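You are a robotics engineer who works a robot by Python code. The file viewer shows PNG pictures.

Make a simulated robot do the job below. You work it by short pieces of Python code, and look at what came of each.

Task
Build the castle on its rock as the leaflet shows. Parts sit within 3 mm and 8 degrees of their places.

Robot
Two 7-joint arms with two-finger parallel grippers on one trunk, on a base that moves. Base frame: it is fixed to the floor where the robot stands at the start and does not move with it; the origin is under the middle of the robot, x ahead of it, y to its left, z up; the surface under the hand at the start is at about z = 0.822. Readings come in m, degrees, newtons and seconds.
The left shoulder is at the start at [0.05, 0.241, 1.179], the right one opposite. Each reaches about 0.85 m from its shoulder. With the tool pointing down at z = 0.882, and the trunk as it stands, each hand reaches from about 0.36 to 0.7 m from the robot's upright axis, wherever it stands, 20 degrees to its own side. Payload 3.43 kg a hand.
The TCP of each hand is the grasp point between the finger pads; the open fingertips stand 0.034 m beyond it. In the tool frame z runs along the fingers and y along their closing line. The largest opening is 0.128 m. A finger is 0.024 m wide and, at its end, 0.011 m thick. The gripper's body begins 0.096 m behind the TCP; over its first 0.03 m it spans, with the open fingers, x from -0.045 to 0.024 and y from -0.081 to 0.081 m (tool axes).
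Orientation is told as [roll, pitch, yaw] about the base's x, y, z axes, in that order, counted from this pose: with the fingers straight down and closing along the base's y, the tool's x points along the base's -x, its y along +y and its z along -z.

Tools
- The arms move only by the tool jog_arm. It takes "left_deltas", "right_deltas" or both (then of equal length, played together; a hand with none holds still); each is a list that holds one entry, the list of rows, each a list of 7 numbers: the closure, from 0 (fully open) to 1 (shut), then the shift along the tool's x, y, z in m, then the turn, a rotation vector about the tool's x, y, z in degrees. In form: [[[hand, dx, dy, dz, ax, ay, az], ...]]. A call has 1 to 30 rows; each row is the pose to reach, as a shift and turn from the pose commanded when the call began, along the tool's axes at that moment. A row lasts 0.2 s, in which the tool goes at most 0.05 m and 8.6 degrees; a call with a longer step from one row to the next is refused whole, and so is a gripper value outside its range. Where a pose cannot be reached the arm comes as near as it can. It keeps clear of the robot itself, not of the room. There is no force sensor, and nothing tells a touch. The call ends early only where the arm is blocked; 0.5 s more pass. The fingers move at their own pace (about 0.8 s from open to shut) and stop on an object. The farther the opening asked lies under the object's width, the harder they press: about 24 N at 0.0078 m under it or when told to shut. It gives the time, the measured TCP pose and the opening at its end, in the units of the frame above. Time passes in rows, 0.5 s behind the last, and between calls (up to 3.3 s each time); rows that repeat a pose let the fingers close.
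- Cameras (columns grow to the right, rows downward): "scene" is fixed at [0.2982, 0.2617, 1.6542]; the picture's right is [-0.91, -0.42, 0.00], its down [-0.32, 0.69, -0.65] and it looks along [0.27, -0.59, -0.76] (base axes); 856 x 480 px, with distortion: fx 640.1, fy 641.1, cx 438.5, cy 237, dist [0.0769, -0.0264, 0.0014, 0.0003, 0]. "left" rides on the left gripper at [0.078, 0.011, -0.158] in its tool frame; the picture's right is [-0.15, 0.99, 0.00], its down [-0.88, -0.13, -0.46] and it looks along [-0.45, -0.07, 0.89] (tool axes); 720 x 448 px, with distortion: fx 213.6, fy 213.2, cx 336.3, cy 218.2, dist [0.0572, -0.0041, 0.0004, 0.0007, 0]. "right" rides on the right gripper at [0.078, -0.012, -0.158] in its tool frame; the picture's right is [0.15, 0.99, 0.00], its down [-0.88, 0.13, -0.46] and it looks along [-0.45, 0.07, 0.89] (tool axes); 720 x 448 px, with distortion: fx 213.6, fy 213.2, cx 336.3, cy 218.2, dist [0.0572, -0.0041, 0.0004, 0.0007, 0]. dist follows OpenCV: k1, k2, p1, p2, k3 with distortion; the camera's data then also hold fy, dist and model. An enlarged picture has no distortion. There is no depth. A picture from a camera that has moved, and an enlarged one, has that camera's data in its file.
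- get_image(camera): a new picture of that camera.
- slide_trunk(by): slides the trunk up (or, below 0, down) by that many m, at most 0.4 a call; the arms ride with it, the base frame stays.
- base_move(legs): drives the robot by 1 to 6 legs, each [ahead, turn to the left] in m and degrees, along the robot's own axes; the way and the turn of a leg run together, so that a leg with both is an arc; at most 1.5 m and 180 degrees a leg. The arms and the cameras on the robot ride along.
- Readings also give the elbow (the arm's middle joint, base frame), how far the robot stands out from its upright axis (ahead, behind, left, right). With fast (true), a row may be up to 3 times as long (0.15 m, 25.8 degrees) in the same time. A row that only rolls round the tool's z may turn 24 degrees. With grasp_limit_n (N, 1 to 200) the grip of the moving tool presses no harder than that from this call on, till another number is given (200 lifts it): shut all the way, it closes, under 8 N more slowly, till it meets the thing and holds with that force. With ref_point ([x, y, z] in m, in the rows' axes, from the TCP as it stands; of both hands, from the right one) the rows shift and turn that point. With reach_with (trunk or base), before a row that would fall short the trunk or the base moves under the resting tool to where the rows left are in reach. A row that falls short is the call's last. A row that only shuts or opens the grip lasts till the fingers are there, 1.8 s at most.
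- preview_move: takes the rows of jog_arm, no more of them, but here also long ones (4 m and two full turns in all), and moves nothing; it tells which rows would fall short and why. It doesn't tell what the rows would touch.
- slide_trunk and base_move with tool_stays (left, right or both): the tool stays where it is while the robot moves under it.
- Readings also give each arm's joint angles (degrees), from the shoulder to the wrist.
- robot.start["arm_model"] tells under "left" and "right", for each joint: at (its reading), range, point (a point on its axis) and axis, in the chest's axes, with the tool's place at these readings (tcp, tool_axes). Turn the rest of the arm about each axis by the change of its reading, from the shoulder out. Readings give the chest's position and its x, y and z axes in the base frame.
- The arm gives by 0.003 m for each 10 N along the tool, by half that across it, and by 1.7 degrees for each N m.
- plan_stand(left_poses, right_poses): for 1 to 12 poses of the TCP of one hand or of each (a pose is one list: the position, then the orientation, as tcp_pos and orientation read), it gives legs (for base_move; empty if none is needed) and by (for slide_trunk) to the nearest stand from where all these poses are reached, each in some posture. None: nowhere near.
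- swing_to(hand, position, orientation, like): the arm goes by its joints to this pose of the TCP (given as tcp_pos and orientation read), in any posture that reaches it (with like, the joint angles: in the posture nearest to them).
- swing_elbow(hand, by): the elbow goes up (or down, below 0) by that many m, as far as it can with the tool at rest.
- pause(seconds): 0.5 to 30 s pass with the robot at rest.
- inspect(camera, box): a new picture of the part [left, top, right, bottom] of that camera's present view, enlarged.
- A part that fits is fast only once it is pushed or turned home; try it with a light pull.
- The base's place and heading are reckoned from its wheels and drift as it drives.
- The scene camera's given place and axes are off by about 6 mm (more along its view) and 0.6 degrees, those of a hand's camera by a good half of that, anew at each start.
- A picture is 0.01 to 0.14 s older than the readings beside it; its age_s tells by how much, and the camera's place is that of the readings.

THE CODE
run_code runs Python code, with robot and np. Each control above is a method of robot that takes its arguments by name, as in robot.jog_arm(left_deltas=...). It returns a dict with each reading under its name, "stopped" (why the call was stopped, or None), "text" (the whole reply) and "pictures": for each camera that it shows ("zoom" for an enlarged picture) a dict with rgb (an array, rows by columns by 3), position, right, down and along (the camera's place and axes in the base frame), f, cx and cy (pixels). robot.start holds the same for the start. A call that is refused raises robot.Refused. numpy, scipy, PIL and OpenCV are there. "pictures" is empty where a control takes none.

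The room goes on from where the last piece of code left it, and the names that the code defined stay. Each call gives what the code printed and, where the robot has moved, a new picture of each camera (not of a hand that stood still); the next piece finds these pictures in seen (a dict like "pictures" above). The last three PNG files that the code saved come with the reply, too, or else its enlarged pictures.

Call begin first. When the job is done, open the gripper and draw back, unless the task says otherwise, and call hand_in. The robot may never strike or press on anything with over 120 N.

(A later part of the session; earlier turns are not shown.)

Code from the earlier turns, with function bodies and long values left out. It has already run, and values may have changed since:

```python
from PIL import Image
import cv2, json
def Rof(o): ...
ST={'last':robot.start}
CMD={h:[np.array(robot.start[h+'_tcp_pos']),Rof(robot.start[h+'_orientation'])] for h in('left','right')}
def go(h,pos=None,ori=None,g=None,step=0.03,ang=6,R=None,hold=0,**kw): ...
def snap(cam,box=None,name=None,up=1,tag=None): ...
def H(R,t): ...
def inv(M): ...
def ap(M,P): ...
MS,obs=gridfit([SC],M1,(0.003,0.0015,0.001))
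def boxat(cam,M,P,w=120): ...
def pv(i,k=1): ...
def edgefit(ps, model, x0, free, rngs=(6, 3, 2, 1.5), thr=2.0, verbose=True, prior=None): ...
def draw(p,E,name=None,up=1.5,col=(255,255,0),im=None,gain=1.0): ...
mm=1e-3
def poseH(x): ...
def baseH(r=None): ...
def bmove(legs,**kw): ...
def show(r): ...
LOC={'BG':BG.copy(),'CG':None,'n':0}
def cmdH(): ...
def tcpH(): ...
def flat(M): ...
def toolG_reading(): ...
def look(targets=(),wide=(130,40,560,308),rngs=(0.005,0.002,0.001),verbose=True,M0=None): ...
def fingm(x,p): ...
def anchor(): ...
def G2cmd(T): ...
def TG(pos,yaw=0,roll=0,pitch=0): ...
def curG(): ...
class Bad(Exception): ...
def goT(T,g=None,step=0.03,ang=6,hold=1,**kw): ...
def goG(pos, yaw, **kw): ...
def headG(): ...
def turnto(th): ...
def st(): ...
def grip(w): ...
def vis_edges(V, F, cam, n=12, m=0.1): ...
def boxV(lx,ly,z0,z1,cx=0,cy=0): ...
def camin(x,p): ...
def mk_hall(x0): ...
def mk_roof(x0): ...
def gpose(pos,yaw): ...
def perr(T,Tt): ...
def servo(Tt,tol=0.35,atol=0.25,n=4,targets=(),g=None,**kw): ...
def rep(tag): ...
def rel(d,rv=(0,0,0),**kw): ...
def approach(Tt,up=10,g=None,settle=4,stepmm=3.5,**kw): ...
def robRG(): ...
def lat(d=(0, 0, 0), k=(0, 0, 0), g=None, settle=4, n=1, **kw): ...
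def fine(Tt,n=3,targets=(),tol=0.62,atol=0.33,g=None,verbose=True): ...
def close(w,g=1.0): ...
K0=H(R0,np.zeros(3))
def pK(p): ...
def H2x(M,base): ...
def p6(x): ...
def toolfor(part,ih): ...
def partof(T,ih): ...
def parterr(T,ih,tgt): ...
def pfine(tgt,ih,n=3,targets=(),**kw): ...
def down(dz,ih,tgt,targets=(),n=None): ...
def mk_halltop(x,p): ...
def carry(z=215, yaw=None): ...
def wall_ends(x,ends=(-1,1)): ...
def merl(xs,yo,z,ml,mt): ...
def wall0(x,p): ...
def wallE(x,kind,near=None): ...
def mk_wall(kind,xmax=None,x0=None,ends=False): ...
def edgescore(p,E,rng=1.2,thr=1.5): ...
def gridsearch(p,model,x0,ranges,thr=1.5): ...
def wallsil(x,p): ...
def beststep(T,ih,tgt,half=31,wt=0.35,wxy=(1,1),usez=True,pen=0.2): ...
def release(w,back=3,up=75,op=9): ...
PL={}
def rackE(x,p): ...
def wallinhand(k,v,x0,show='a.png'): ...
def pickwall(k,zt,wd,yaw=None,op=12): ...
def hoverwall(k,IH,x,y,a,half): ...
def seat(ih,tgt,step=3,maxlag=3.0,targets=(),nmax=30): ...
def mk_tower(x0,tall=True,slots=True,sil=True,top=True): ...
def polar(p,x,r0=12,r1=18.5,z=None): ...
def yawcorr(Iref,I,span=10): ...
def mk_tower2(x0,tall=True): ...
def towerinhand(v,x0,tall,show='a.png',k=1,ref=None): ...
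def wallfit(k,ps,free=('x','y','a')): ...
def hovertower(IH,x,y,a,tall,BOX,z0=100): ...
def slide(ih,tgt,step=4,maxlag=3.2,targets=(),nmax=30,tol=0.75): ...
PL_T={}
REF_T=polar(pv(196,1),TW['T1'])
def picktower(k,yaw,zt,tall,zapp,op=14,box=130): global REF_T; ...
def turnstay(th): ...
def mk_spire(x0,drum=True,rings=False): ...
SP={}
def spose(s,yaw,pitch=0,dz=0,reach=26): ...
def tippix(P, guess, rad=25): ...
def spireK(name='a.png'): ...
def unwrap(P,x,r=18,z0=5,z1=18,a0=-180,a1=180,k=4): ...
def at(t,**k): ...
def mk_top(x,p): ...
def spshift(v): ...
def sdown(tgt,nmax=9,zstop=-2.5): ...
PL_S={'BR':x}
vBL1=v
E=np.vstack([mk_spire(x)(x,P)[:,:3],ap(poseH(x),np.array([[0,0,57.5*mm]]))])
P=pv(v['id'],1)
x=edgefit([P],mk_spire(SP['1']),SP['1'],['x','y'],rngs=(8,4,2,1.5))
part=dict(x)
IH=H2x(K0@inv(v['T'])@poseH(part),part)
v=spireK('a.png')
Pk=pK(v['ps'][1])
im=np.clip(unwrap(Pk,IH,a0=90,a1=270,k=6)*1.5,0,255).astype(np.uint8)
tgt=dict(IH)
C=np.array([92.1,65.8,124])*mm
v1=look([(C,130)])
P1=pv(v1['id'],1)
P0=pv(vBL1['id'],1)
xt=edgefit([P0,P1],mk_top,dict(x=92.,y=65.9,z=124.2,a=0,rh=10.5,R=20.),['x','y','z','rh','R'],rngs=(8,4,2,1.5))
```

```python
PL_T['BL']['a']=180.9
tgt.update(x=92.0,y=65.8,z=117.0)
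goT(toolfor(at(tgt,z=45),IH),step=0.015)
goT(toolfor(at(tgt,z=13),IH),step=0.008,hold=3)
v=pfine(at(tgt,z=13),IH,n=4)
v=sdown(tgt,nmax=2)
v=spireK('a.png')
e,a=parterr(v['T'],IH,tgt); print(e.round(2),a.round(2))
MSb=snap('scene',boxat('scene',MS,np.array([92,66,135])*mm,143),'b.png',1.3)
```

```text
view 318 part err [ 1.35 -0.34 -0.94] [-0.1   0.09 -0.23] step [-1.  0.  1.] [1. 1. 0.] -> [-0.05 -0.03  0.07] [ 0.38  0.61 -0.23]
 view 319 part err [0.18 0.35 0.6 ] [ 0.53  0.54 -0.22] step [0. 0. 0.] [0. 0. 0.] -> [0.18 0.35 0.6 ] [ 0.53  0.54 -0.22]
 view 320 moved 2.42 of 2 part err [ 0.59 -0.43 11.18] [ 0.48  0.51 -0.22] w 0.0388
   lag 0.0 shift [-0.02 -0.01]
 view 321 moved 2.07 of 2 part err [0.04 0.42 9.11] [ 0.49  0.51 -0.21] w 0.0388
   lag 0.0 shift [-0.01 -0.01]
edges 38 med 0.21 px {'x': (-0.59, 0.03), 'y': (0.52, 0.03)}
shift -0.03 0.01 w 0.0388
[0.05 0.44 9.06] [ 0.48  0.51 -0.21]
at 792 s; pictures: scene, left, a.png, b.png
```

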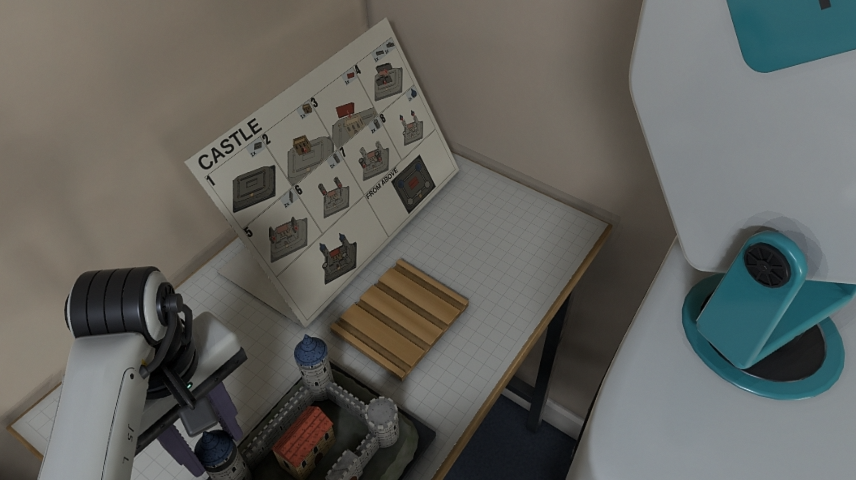

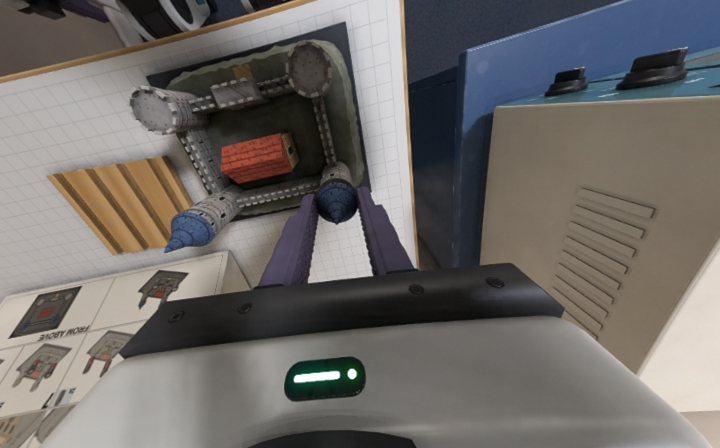

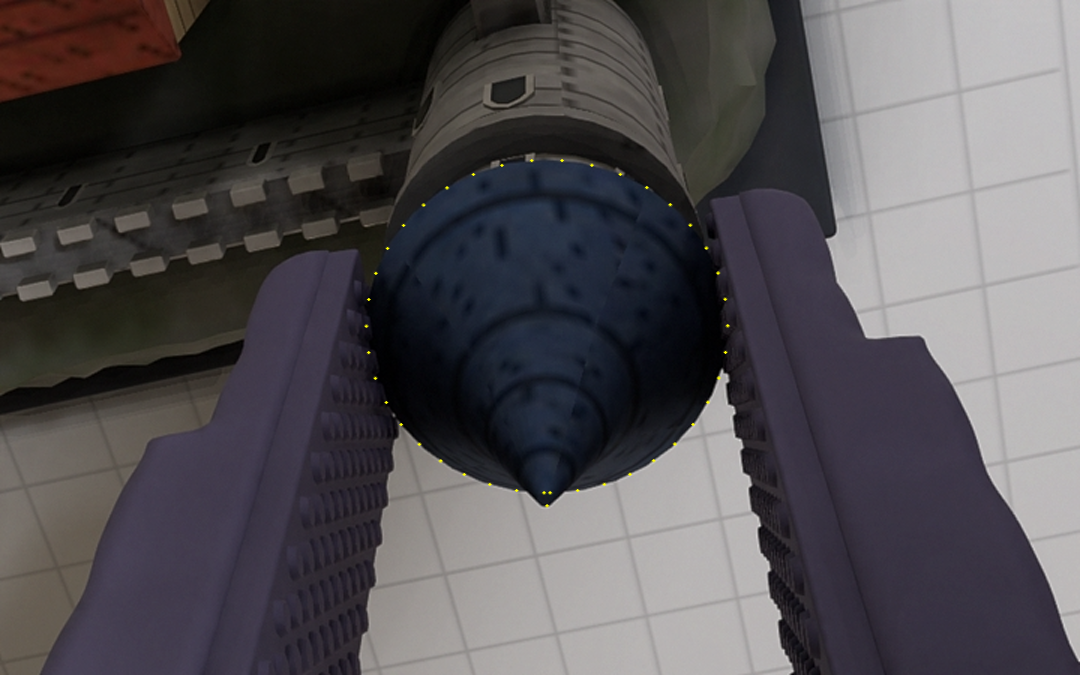

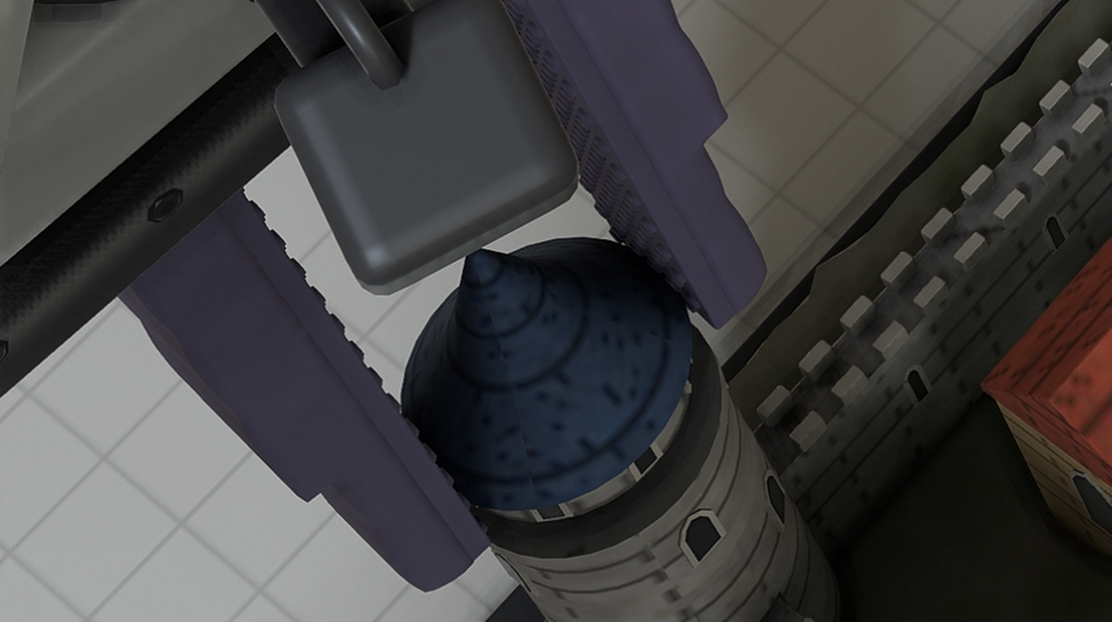

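```python
v=sdown(tgt,nmax=7)
v=spireK('a.png')
MSb=snap('scene',boxat('scene',MS,np.array([92,66,135])*mm,143),'b.png',1.3)
```

```text
view 323 moved 2.13 of 2 part err [0.06 0.45 6.93] [ 0.48  0.51 -0.21] w 0.0388
   lag 0.0 shift [-0.02 -0.01]
 view 324 moved 1.59 of 2 part err [0.13 0.47 5.34] [ 0.48  0.51 -0.21] w 0.0388
   lag 0.4 shift [-0.02 -0.01]
 view 325 moved 1.11 of 2 part err [-0.34  1.21  4.23] [ 0.47  0.52 -0.21] w 0.0388
   lag 1.3 shift [-0.02  0.  ]
 view 326 moved 2.16 of 2 part err [-0.32  1.13  2.06] [ 0.48  0.52 -0.22] w 0.0388
   lag 1.1 shift [-0.02 -0.01]
 view 327 moved 1.17 of 2 part err [-0.32  1.15  0.9 ] [ 0.47  0.51 -0.22] w 0.0388
   lag 2.0 shift [-0.03 -0.  ]
edges 37 med 0.22 px {'x': (-0.59, 0.03), 'y': (0.52, 0.03)}
shift -0.03 0.02 w 0.0388
at 798 s; pictures: scene, left, a.png, b.png
```

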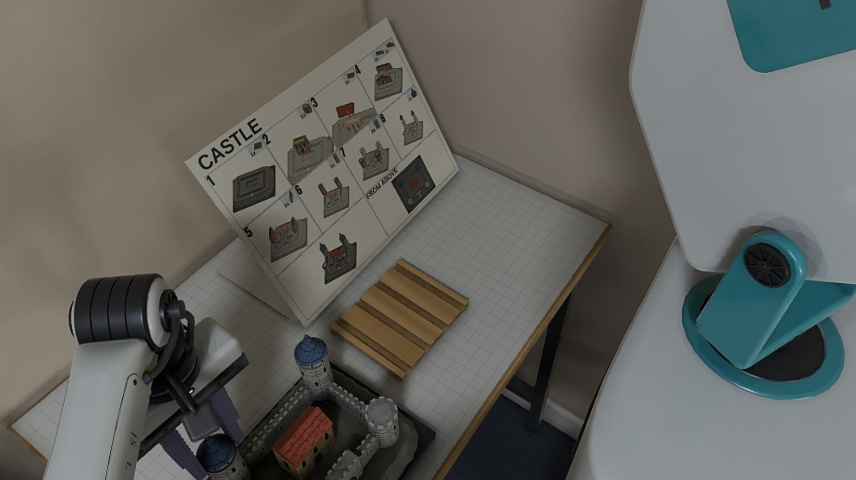

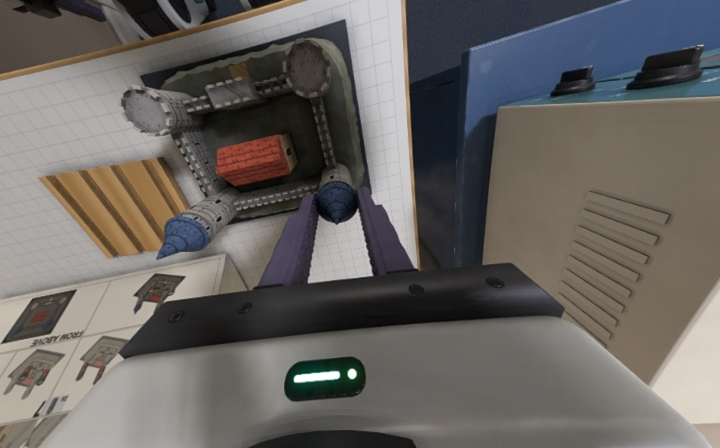

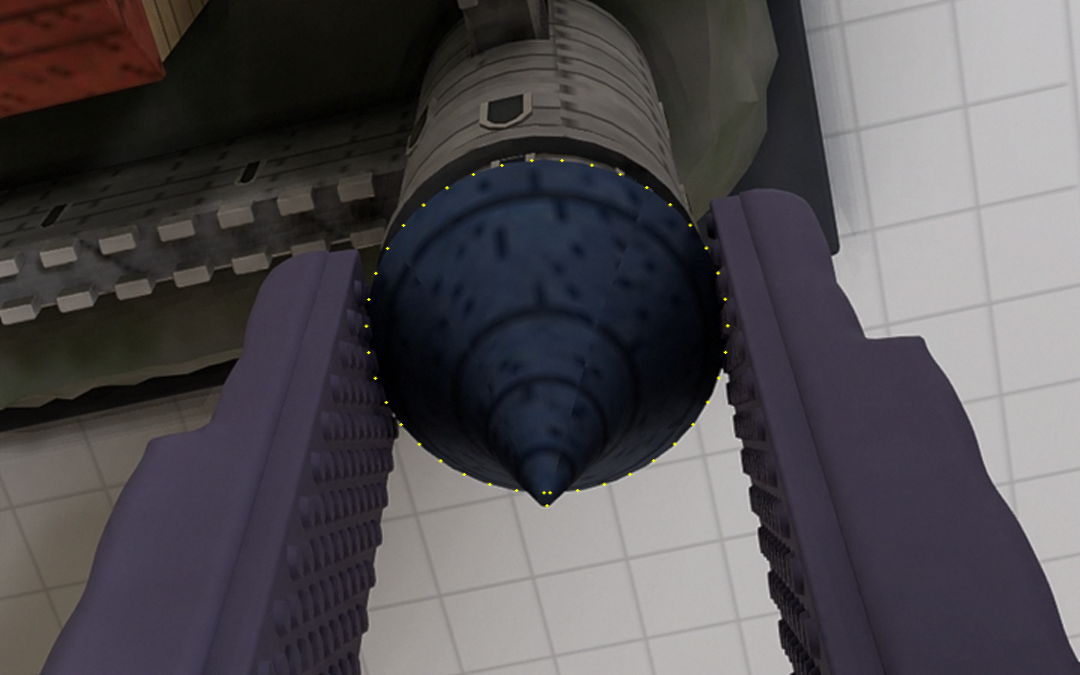

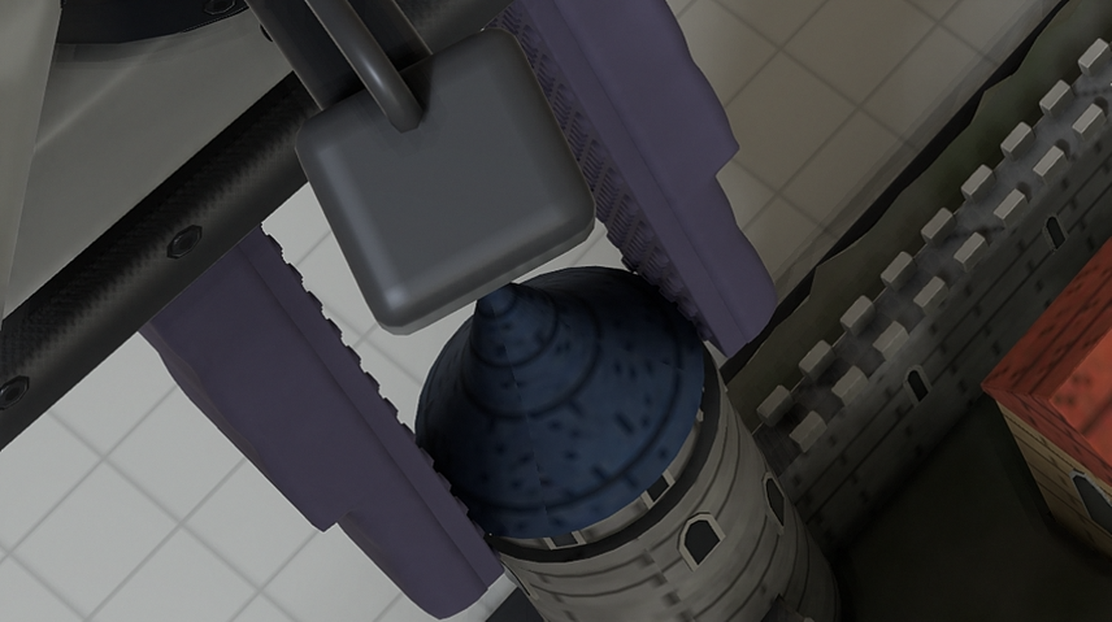

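```python
lat((0,-1,0)); v=look(verbose=False); e,a=parterr(v['T'],IH,tgt); print(e.round(2),a.round(2))
v=sdown(tgt,nmax=3)
v=spireK('a.png')
```

```text
[0.42 0.26 1.03] [ 0.53  0.55 -0.21]
 view 330 moved 1.02 of 2 part err [ 0.54 -0.08  0.01] [ 0.32  0.36 -0.23] w 0.0388
   lag 1.0 shift [-0.03  0.02]
 view 331 moved 0.08 of 2 part err [ 0.58 -0.21 -0.08] [ 0.22  0.28 -0.23] w 0.0388
   lag 2.9 shift [-0.03  0.02]
edges 38 med 0.20 px {'x': (-0.59, 0.03), 'y': (0.52, 0.03)}
shift -0.02 0.02 w 0.0388
at 802 s; pictures: scene, a.png
```

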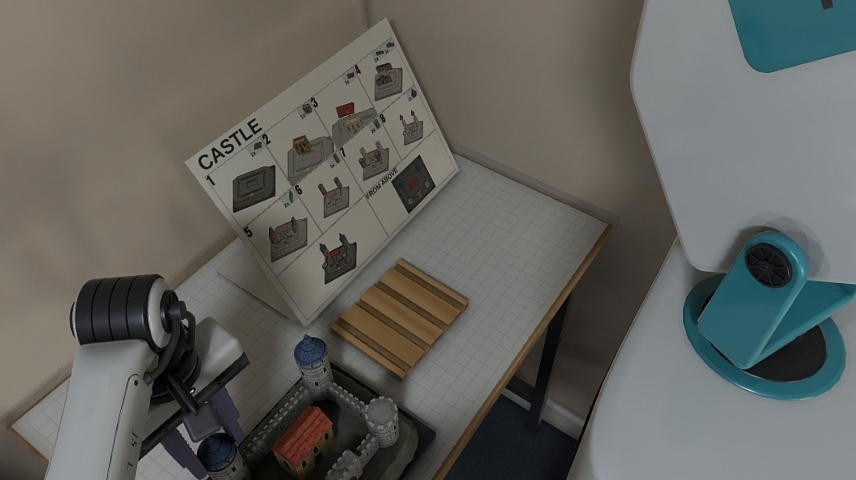

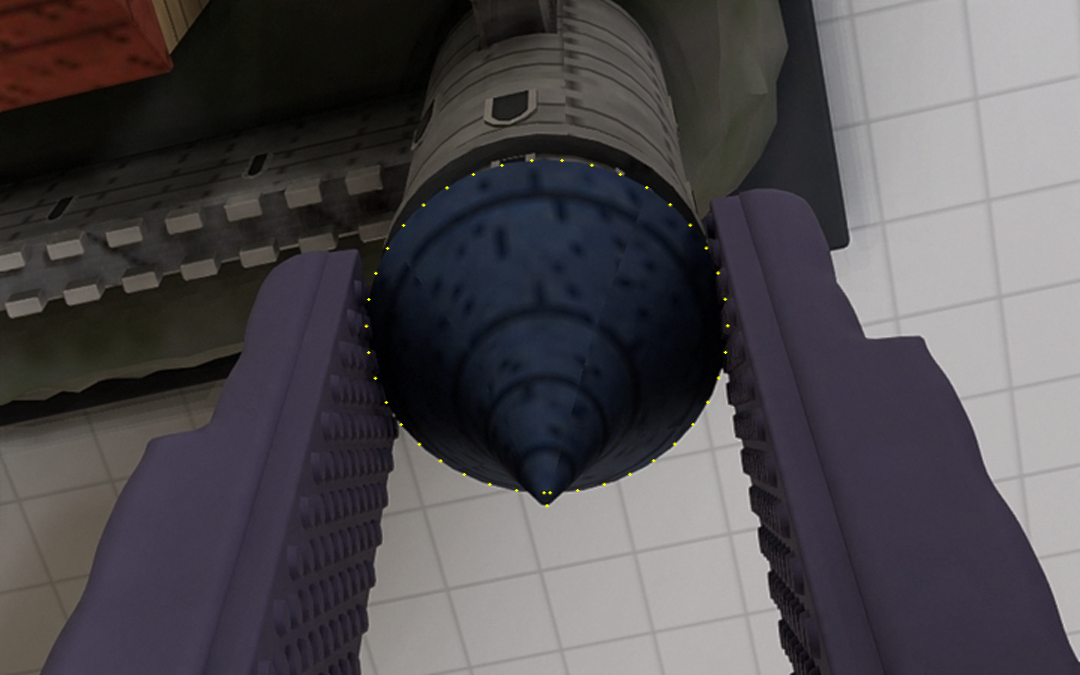

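```python
release(41,back=2,up=80,op=16)
v=look([(np.array([92,66,140])*mm,130)])
P=pv(v['id'],1)
x=edgefit([P],mk_spire(tgt),tgt,['x','y'],rngs=(8,4,2,1.5)); PL_S['BL']=x
go('left',g=0.0,hold=3)
goT(TG([92,66,262],0),step=0.02); goT(TG([125,-10,262],8),step=0.02,hold=3); LOC['yaw']=8
vA=look([(np.array([36,-10,70])*mm,260)])
draw(pv(vA['id'],1),None,'a.png',gain=1.35,up=1.8)
MSb=snap('scene',boxat('scene',MS,np.array([50,-10,100])*mm,300),'b.png',1.3); st()
```

```text
view 333 n 698 r 0.15 prior err [-1.3 -0.1  1.2] toolG [ 90.99  65.   238.87] [ 0.52  0.42 -4.39]
edges 39 med 0.12 px {'x': (92.0, 0.03), 'y': (65.45, 0.03)}
view 334 n 1102 r 0.10 prior err [-0.5 -0.3  0.8] toolG [127.47 -11.71 260.04] [-0.22  0.21  7.86]
toolG(read) [127.8 -11.5 259.5] [-0.2  0.3  7.8] w 0.1275 q [104.3, 24.8, -86.9, 76.1, -79.0, 101.9, -121.9] elbG [-0.08  0.2   0.43]
at 813 s; pictures: scene, left, a.png, b.png
```

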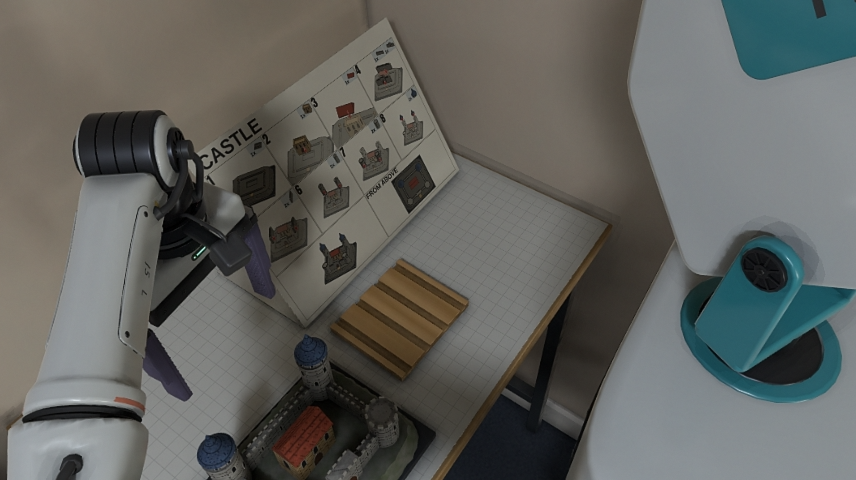

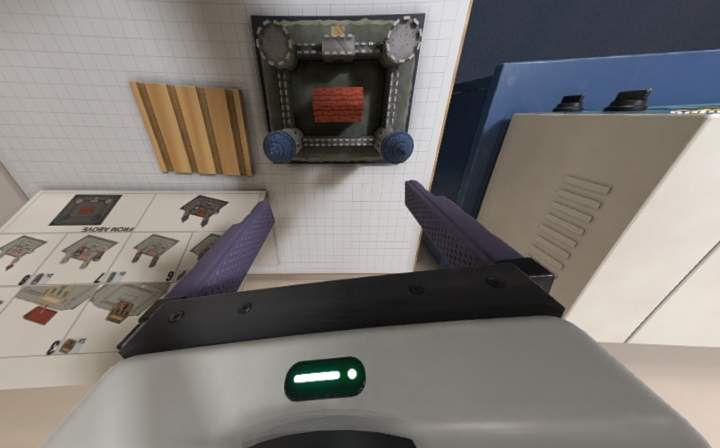

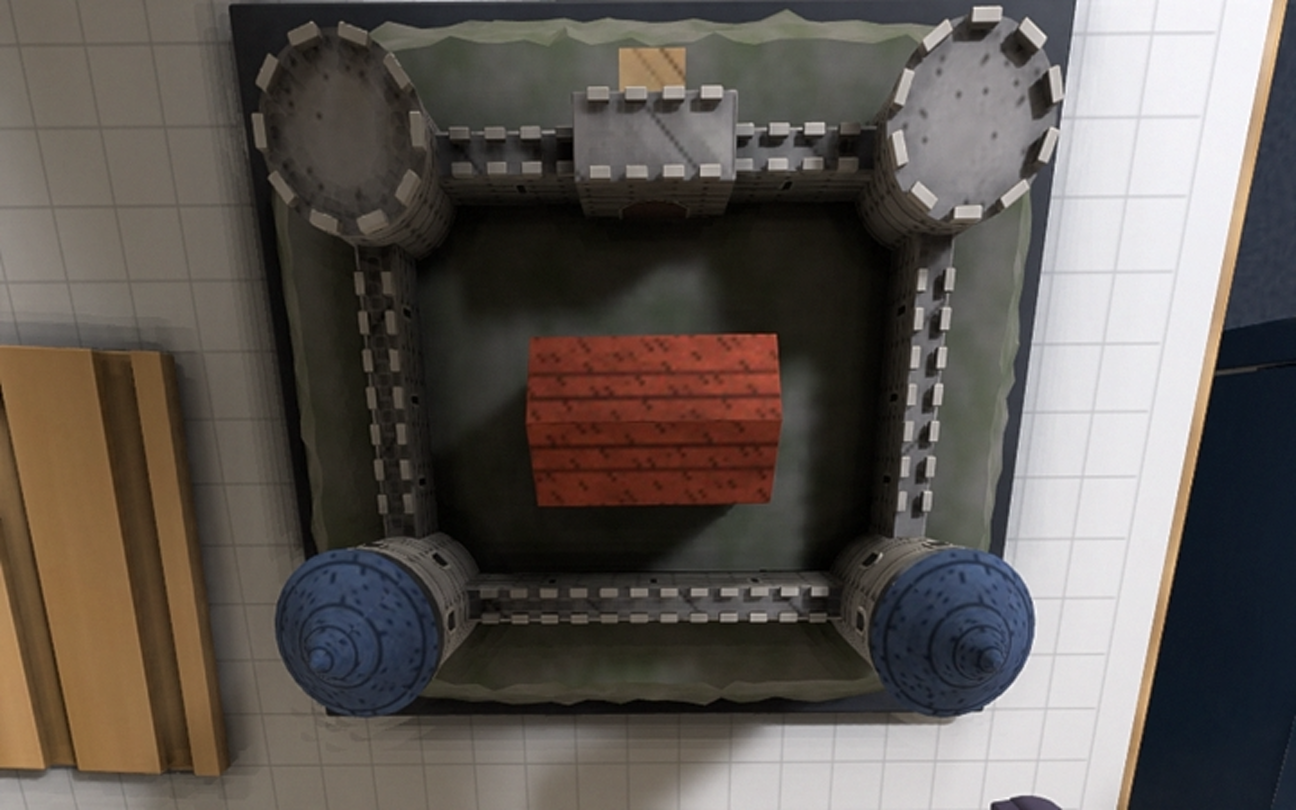

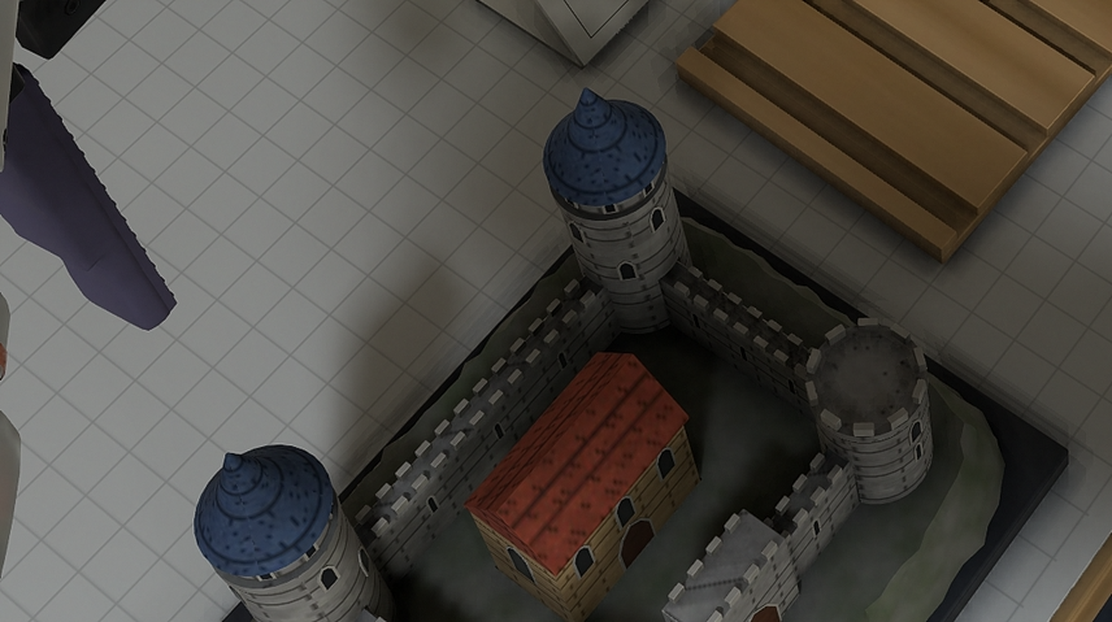

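```python
tg=[(np.array([92,66,134])*mm,130),(np.array([92,-85,134])*mm,130),(np.array([-19,66,95])*mm,130),(np.array([-19,-85,95])*mm,130),(np.array([40,-10,80])*mm,170)]
vA=look(tg)
goT(TG([20,-10,262],8),step=0.025,hold=3)
vB=look(tg)
for k,i in (('BL',1),('BR',2)):
    ps=[pv(vA['id'],i),pv(vB['id'],i)]
    y=edgefit(ps,mk_spire(PL_S[k],drum=False),PL_S[k],['x','y','z'],rngs=(5,3,2,1.5)); print(k)
print({k:{a:round(b,1) for a,b in d.items() if a in 'x y z a'.split()} for k,d in PL.items()})
print({k:{a:round(b,1) for a,b in d.items() if a in 'x y z a'.split()} for k,d in PL_T.items()})
v=look([(np.array([36,-10,70])*mm,260)])
draw(pv(v['id'],1),None,'a.png',gain=1.35,up=1.8)
```

```text
view 335 n 1215 r 0.17 prior err [-0.6 -0.3  0.6] toolG [127.24 -11.82 260.11] [-0.22  0.19  7.86]
view 336 n 1383 r 0.11 prior err [-0.5 -1.  -0.9] toolG [ 20.12  -7.49 261.29] [ 0.13 -0.26  7.86]
edges 74 med 0.28 px {'x': (92.03, 0.05), 'y': (65.39, 0.06), 'z': (117.28, 0.16)}
BL
edges 73 med 0.27 px {'x': (91.1, 0.05), 'y': (-85.07, 0.06), 'z': (117.09, 0.19)}
BR
{'L': {'z': 32, 'x': 91.7, 'y': -8.9, 'a': 89.9}, 'G': {'z': 32, 'x': -19.1, 'y': -10.0, 'a': 89.9}, 'A': {'z': 32, 'x': 35.7, 'y': 65.3, 'a': 0.1}, 'B': {'z': 32, 'x': 35.6, 'y': -84.2, 'a': 0.0}}
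{'BR': {'x': 92.2, 'y': -84.7, 'z': 40, 'a': 90.2}, 'BL': {'x': 92.0, 'y': 65.9, 'z': 40.1, 'a': 180.9}, 'FL': {'x': -19.3, 'y': 66.0, 'z': 40.2, 'a': 270.4}, 'FR': {'x': -18.0, 'y': -83.7, 'z': 40.4, 'a': -0.3}}
view 337 n 1207 r 0.11 prior err [-0.3 -0.5 -0.5] toolG [ 20.19  -7.24 261.5 ] [ 0.12 -0.26  7.86]
at 815 s; pictures: scene, left, a.png
```

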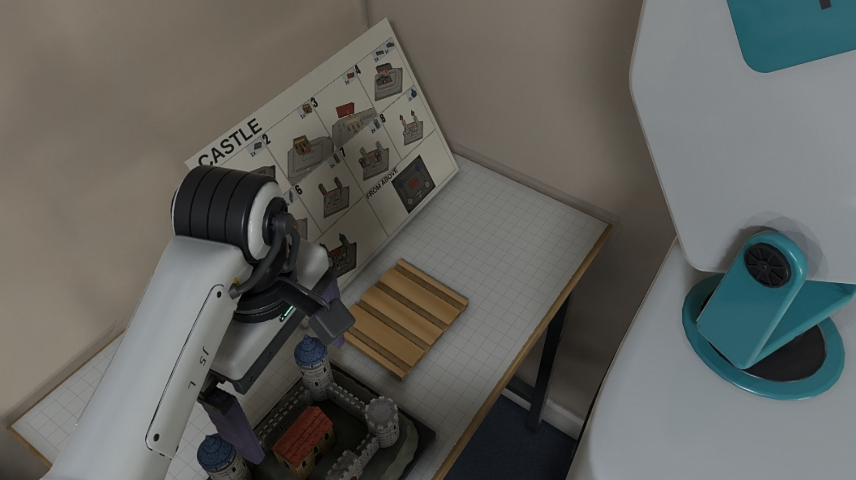

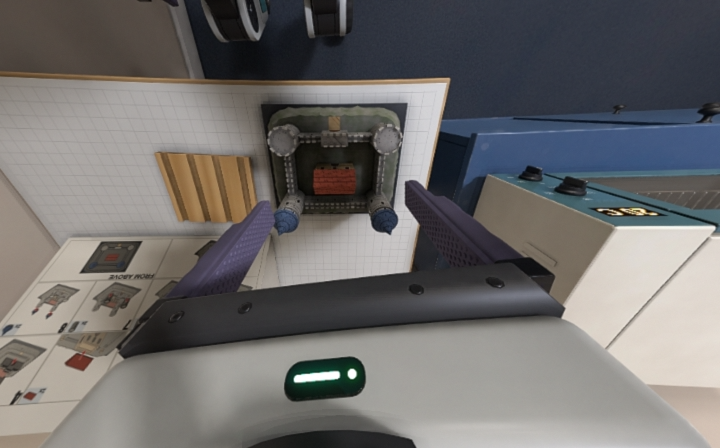

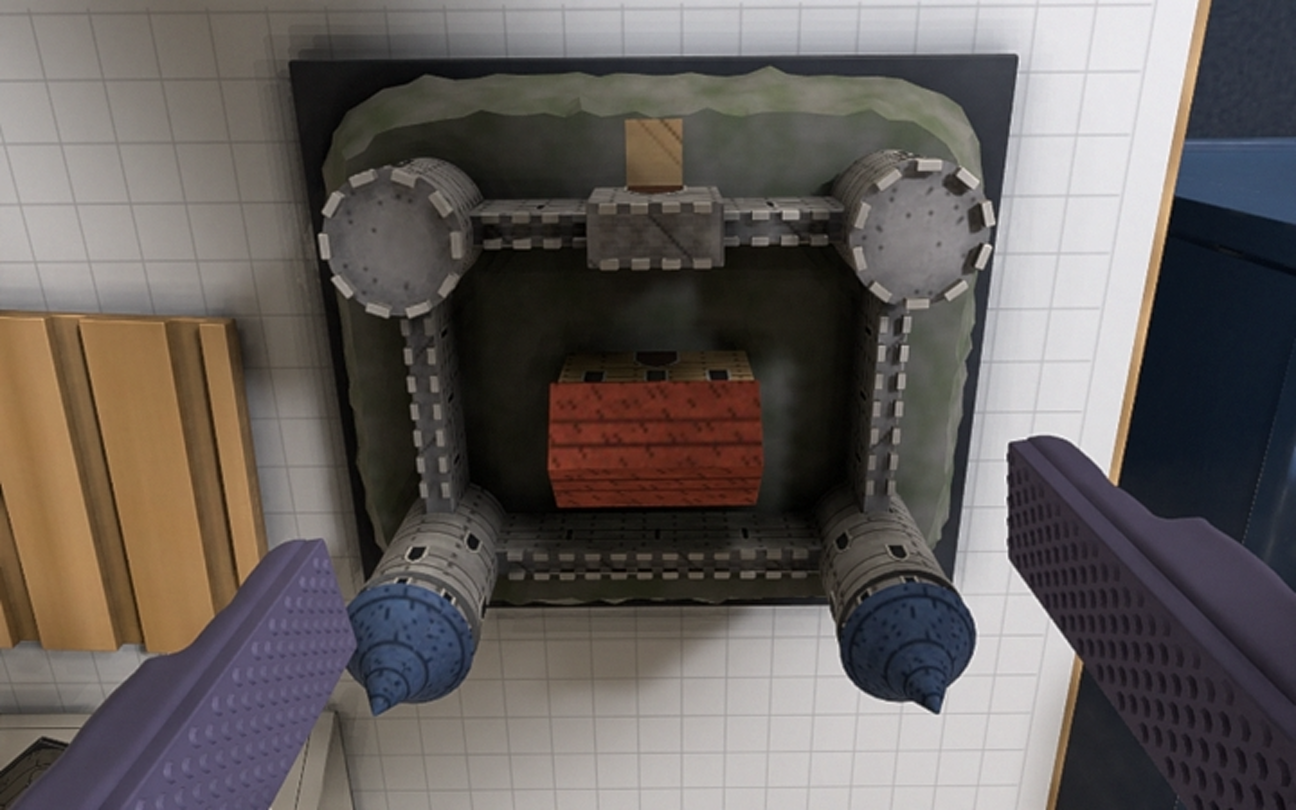

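```python
for k,i in (('FL',3),('FR',4)):
    ps=[pv(vA['id'],i),pv(vB['id'],i)]; print(k,end=' ')
    y=edgefit(ps,mk_tower(PL_T[k],False,slots=False,sil=False),PL_T[k],['x','y','z','a'],rngs=(4,3,2,1.5))
ps=[pv(vA['id'],5),pv(vB['id'],5),pv(v['id'],1)]
roofs={k:d for k,d in globals().items() if isinstance(d,dict) and 'zr' in d and 'W' in d}
print({k:{a:round(b,1) for a,b in d.items()} for k,d in roofs.items()})
r0=dict(next(iter(roofs.values()))); 
cand=[d for d in roofs.values() if abs(d.get('x',0)-43.6)<2 and abs(d.get('y',0)+9.7)<2]
if cand:
    r0=dict(cand[-1]); print('roof',end=' '); y=edgefit(ps,mk_roof(r0),r0,['x','y','z','a'],rngs=(4,3,2,1.5))
print(PL['L'])
for k in PL:
    for kind in (k,):
        try:
            print(k,end=' '); y=edgefit(ps,mk_wall(kind),PL[k],['x','y','z','a'],rngs=(3,2,1.5))
        except Exception as ex: print('n/a',repr(ex))
```

```text
FL edges 160 med 0.41 px {'x': (-19.39, 0.02), 'y': (65.97, 0.03), 'z': (40.48, 0.1), 'a': (270.4, 0.11)}
FR edges 154 med 0.27 px {'x': (-18.0, 0.02), 'y': (-83.52, 0.03), 'z': (40.43, 0.1), 'a': (-0.27, 0.1)}
{'ro0': {'x': 12.2, 'y': -479.7, 'a': -56, 'W': 39.5, 'L': 64, 'ze': 6, 'zr': 30}, 'ro': {'x': 12.0, 'y': -479.5, 'a': -56.1, 'W': 40.2, 'L': 63.9, 'ze': 7.4, 'zr': 29.7}, 'rp': {'x': 43.6, 'y': -9.6, 'a': 0.1, 'W': 40.2, 'L': 63.9, 'ze': 7.4, 'zr': 29.7, 'z': 84.2, 'rx': -0.3, 'ry': -0.4}}
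roof edges 243 med 0.22 px {'x': (43.34, 0.03), 'y': (-9.83, 0.03), 'z': (84.65, 0.12), 'a': (0.27, 0.07)}
{'H': 40, 'mh': 4, 'pt': 8.996975938666854, 'yo': 4.853702083332725, 'ml': 5.142438849009377, 'mt': 2.411390398402592, 'z': 32, 'rx': 0, 'ry': 0, 'T': 10, 'x': 91.67740268420164, 'y': -8.947798164215369, 'a': 89.90787404245765, 'L': 126}
L edges 427 med 0.17 px {'x': (91.7, 0.03), 'y': (-9.73, 0.03), 'z': (32.14, 0.1), 'a': (89.95, 0.03)}
G edges 298 med 0.25 px {'x': (-18.76, 0.02), 'y': (-9.13, 0.03), 'z': (32.69, 0.11), 'a': (90.21, 0.03)}
A edges 252 med 0.24 px {'x': (36.74, 0.04), 'y': (65.53, 0.05), 'z': (32.34, 0.19), 'a': (-0.12, 0.08)}
B edges 250 med 0.17 px {'x': (36.45, 0.03), 'y': (-84.29, 0.04), 'z': (31.94, 0.16), 'a': (-0.02, 0.07)}
at 815 s; pictures: none, as the robot has not moved
```

```python
goT(TG([-10,-20,350],5),g=0.0,step=0.025,hold=2)
r=robot.jog_arm(right_deltas=[[[0.5,0,0,0,0,0,0]]*3]); print(r['stopped'],r['right_width'],r['right_tcp_pos'] if 'right_tcp_pos' in r else '')
if not r['stopped']:
    r=robot.jog_arm(right_deltas=[[[0.0,0,0,0,0,0,0]]*3]); print(r['stopped'],r['right_width'])
r=robot.pause(seconds=3); ST['last']=r
print(r['text'][:900])
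v=look([(np.array([36,-10,80])*mm,300)])
draw(pv(v['id'],1),None,'a.png',gain=1.35,up=1.6)
MSb=snap('scene',boxat('scene',MS,np.array([50,-10,100])*mm,300),'b.png',1.3)
```

```text
None 0.063 [0.1419, -0.3703, 0.3715]
stopped in row 1 (right hand): the arm was blocked; the commanded pose is now the measured one 0.1211
clock: 822.7
left_tcp_pos: [0.5402, 0.0361, 1.1748]
left_orientation: [-0.1, 0.0, -4.9]
left_width: 0.1275
left_joint angles: [121.8, 33.8, -87.0, 100.9, -59.4, 104.3, -105.6]
left_elbow: [0.4689, 0.3182, 1.3245]
right_tcp_pos: [0.1747, -0.3868, 0.3856]
right_orientation: [1.0, -2.6, -10.7]
right_width: 0.1211
right_joint angles: [-22.1, 15.0, -9.0, 48.2, 27.4, -23.3, -7.7]
right_elbow: [0.0575, -0.3517, 0.8983]
trunk travel left (down, up): [-0.355, 0.046]
robot x, y, heading: [0.1409, -0.0384, -7.3]
stands out: [0.431, 0.28, 0.457, 0.419]
chest position: [0.1432, -0.0403, 1.1833]
chest axes: [[0.9914, -0.1308, -0.0001], [0.1308, 0.9914, -0.0003], [0.0001, 0.0003, 1.0]]
view 338 n 2016 r 0.09 prior err [ 2.1  1.  -0.3] toolG [ -9.47 -20.14 351.9 ] [-0.11 -0.09  5.31]
at 823 s; pictures: scene, right, left, a.png, b.png
```

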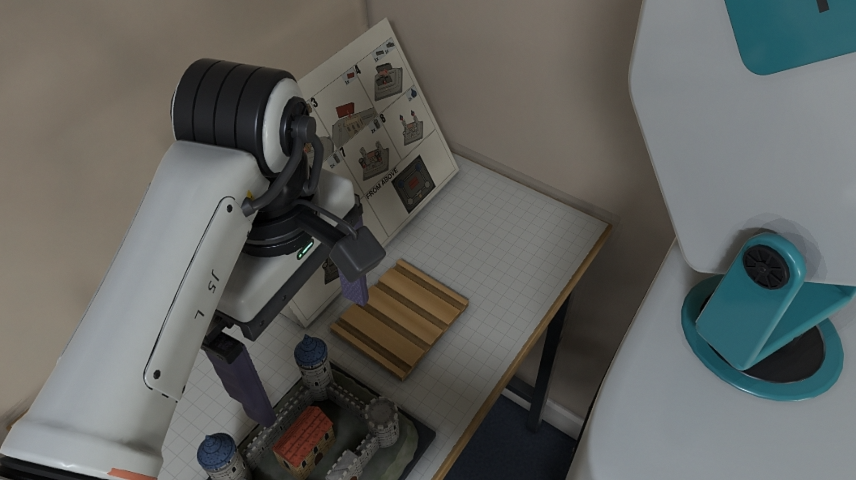

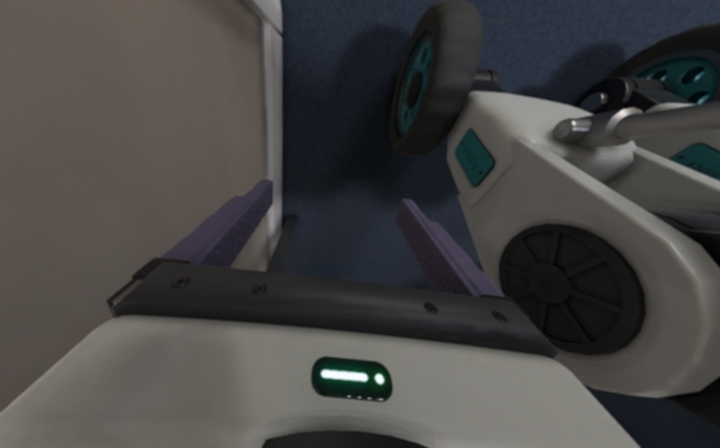

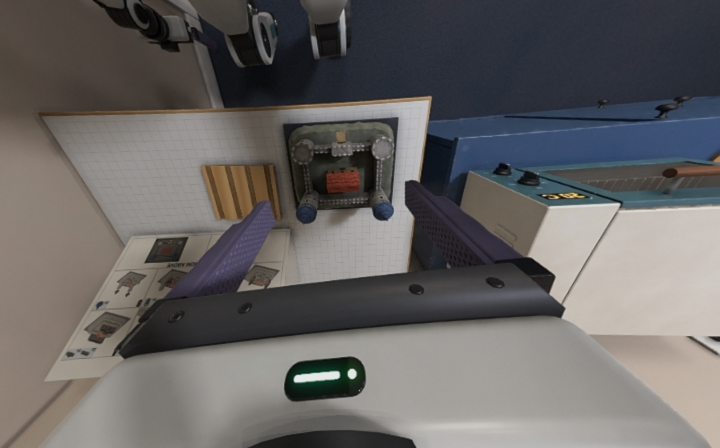

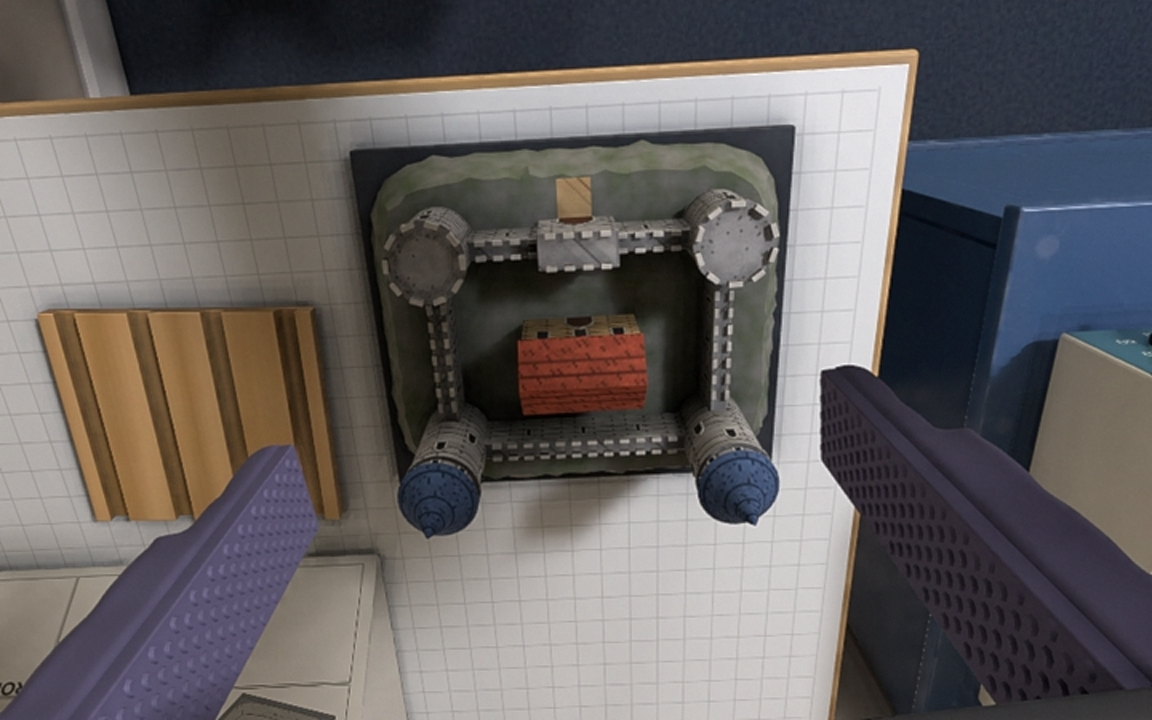

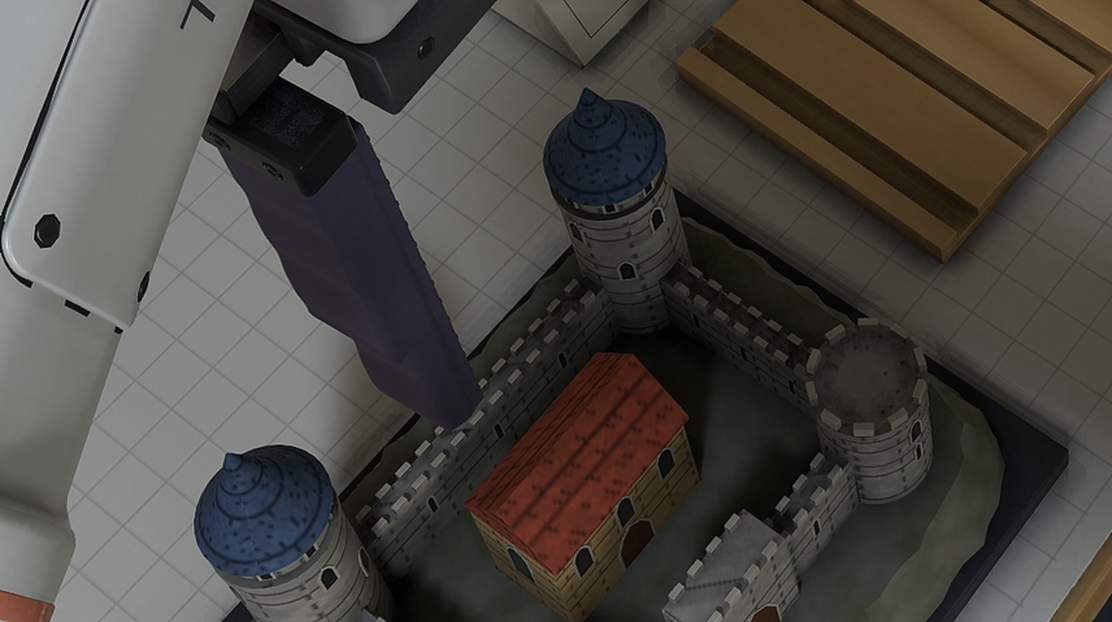

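```python
print(CMD.get('right'))
r=ST['last']
Tr=H(Rof(r['right_orientation']),np.array(r['right_tcp_pos']))
Gi=inv(LOC['BG'])
for nm,pt in (('tcp',[0,0,0]),('tip+',[0,0.075,0.034]),('tip-',[0,-0.075,0.034]),('body+',[0,0.081,-0.1]),('body-',[0,-0.081,-0.1]),('cam',[0.078,-0.012,-0.158])):
    print(nm,ap(Gi@Tr,np.array(pt,float)).round(3))
print('elbow',ap(Gi,np.array(r['right_elbow'])).round(3))
pr=robot.get_image(camera='right')['pictures']['right']
# floor/wall line from the right camera
for uv in ((283,60),(283,150),(282,210),(265,60),(265,180)):
    xy=cv2.undistortPoints(np.array([[uv]],float),np.array([[213.6,0,336.3],[0,213.2,218.2],[0,0,1]]),np.array([0.0572,-0.0041,0.0004,0.0007,0]))[0,0]
    d=np.array(pr['along'])+xy[0]*np.array(pr['right'])+xy[1]*np.array(pr['down']); o=np.array(pr['position'])
    z=0 if uv[0]>270 else 0.08
    print(uv,ap(Gi,o+d*(z-o[2])/d[2]).round(3))
p=robot.inspect(camera='left',box=[80,0,280,110])['pictures']['zoom']
Image.fromarray(np.clip(p['rgb']*1.5,0,255).astype(np.uint8)).resize((1296,810),Image.BICUBIC).save('a.png')
Image.fromarray(np.clip(pr['rgb']*1.5,0,255).astype(np.uint8)).resize((1296,806),Image.BICUBIC).save('b.png')
```

```text
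[array([ 0.1416, -0.3663,  0.3704]), array([[-0.9905,  0.1375, -0.001 ],
       [ 0.1374,  0.9905,  0.0054],
       [ 0.0017,  0.0052, -1.    ]])]
tcp [-0.296 -0.502 -0.437]
tip+ [-0.294 -0.426 -0.47 ]
tip- [-0.295 -0.576 -0.472]
body+ [-0.3   -0.422 -0.336]
body- [-0.302 -0.584 -0.339]
cam [-0.382 -0.515 -0.283]
elbow [-0.418 -0.488  0.076]
(283, 60) [-0.425 -0.623 -0.823]
(283, 150) [-0.251 -0.622 -0.823]
(282, 210) [-0.084 -0.622 -0.823]
(265, 60) [-0.414 -0.637 -0.743]
(265, 180) [-0.199 -0.645 -0.743]
at 823 s; pictures: a.png, b.png
```

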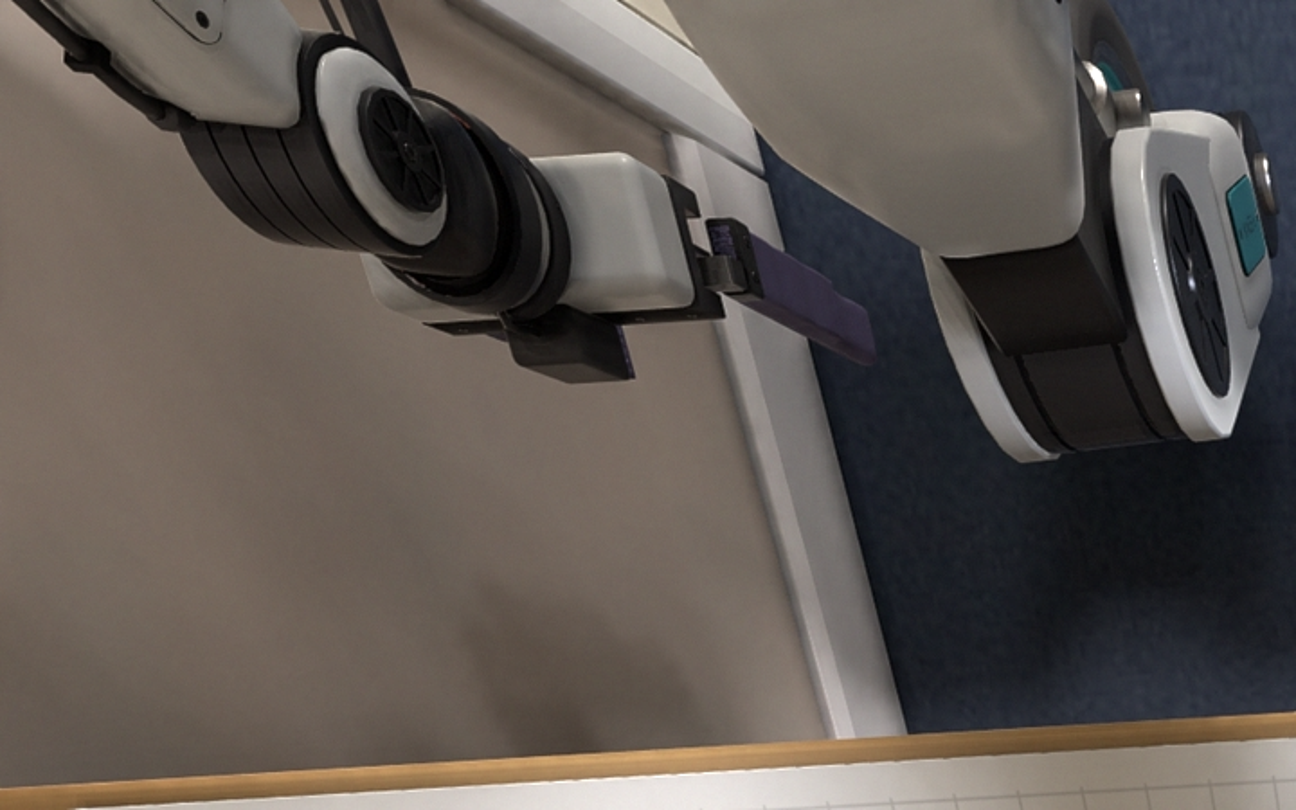

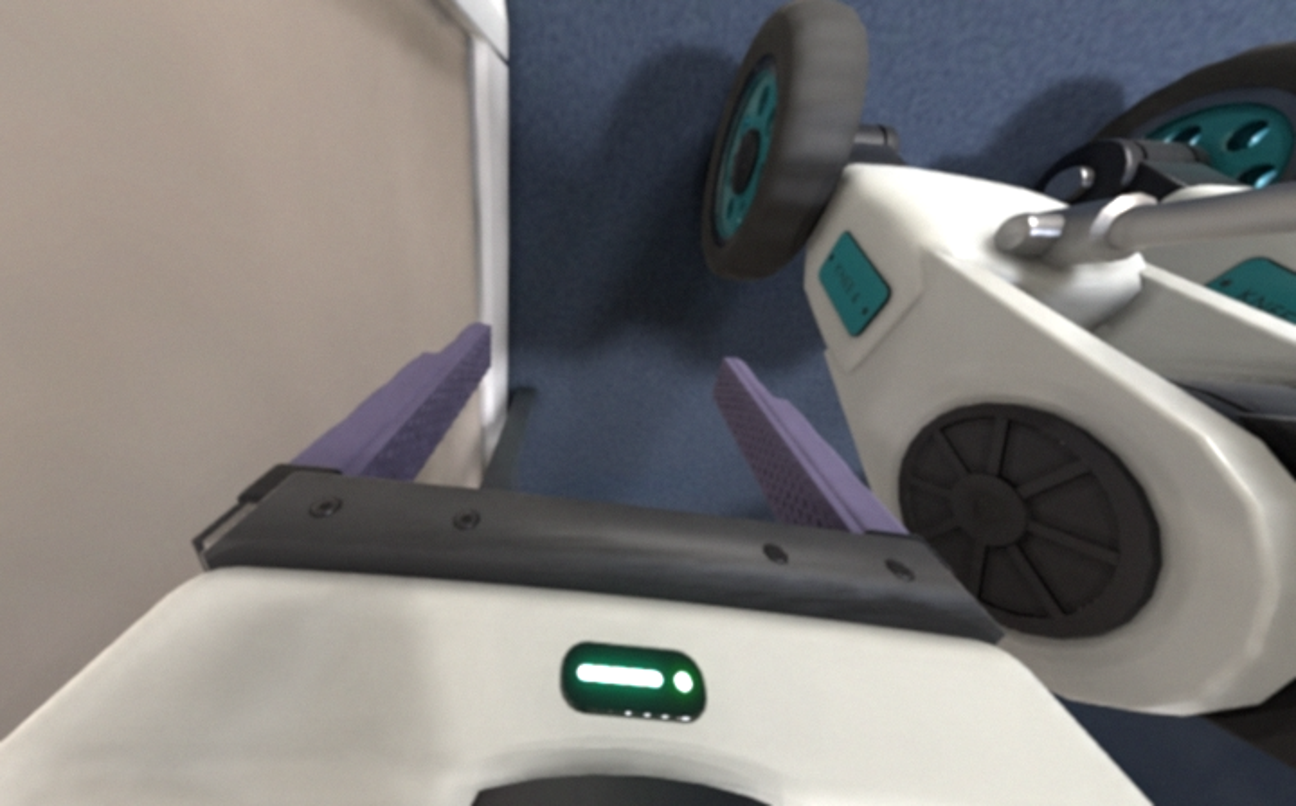

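Request:
hand_in()

```text
Handed in.
```

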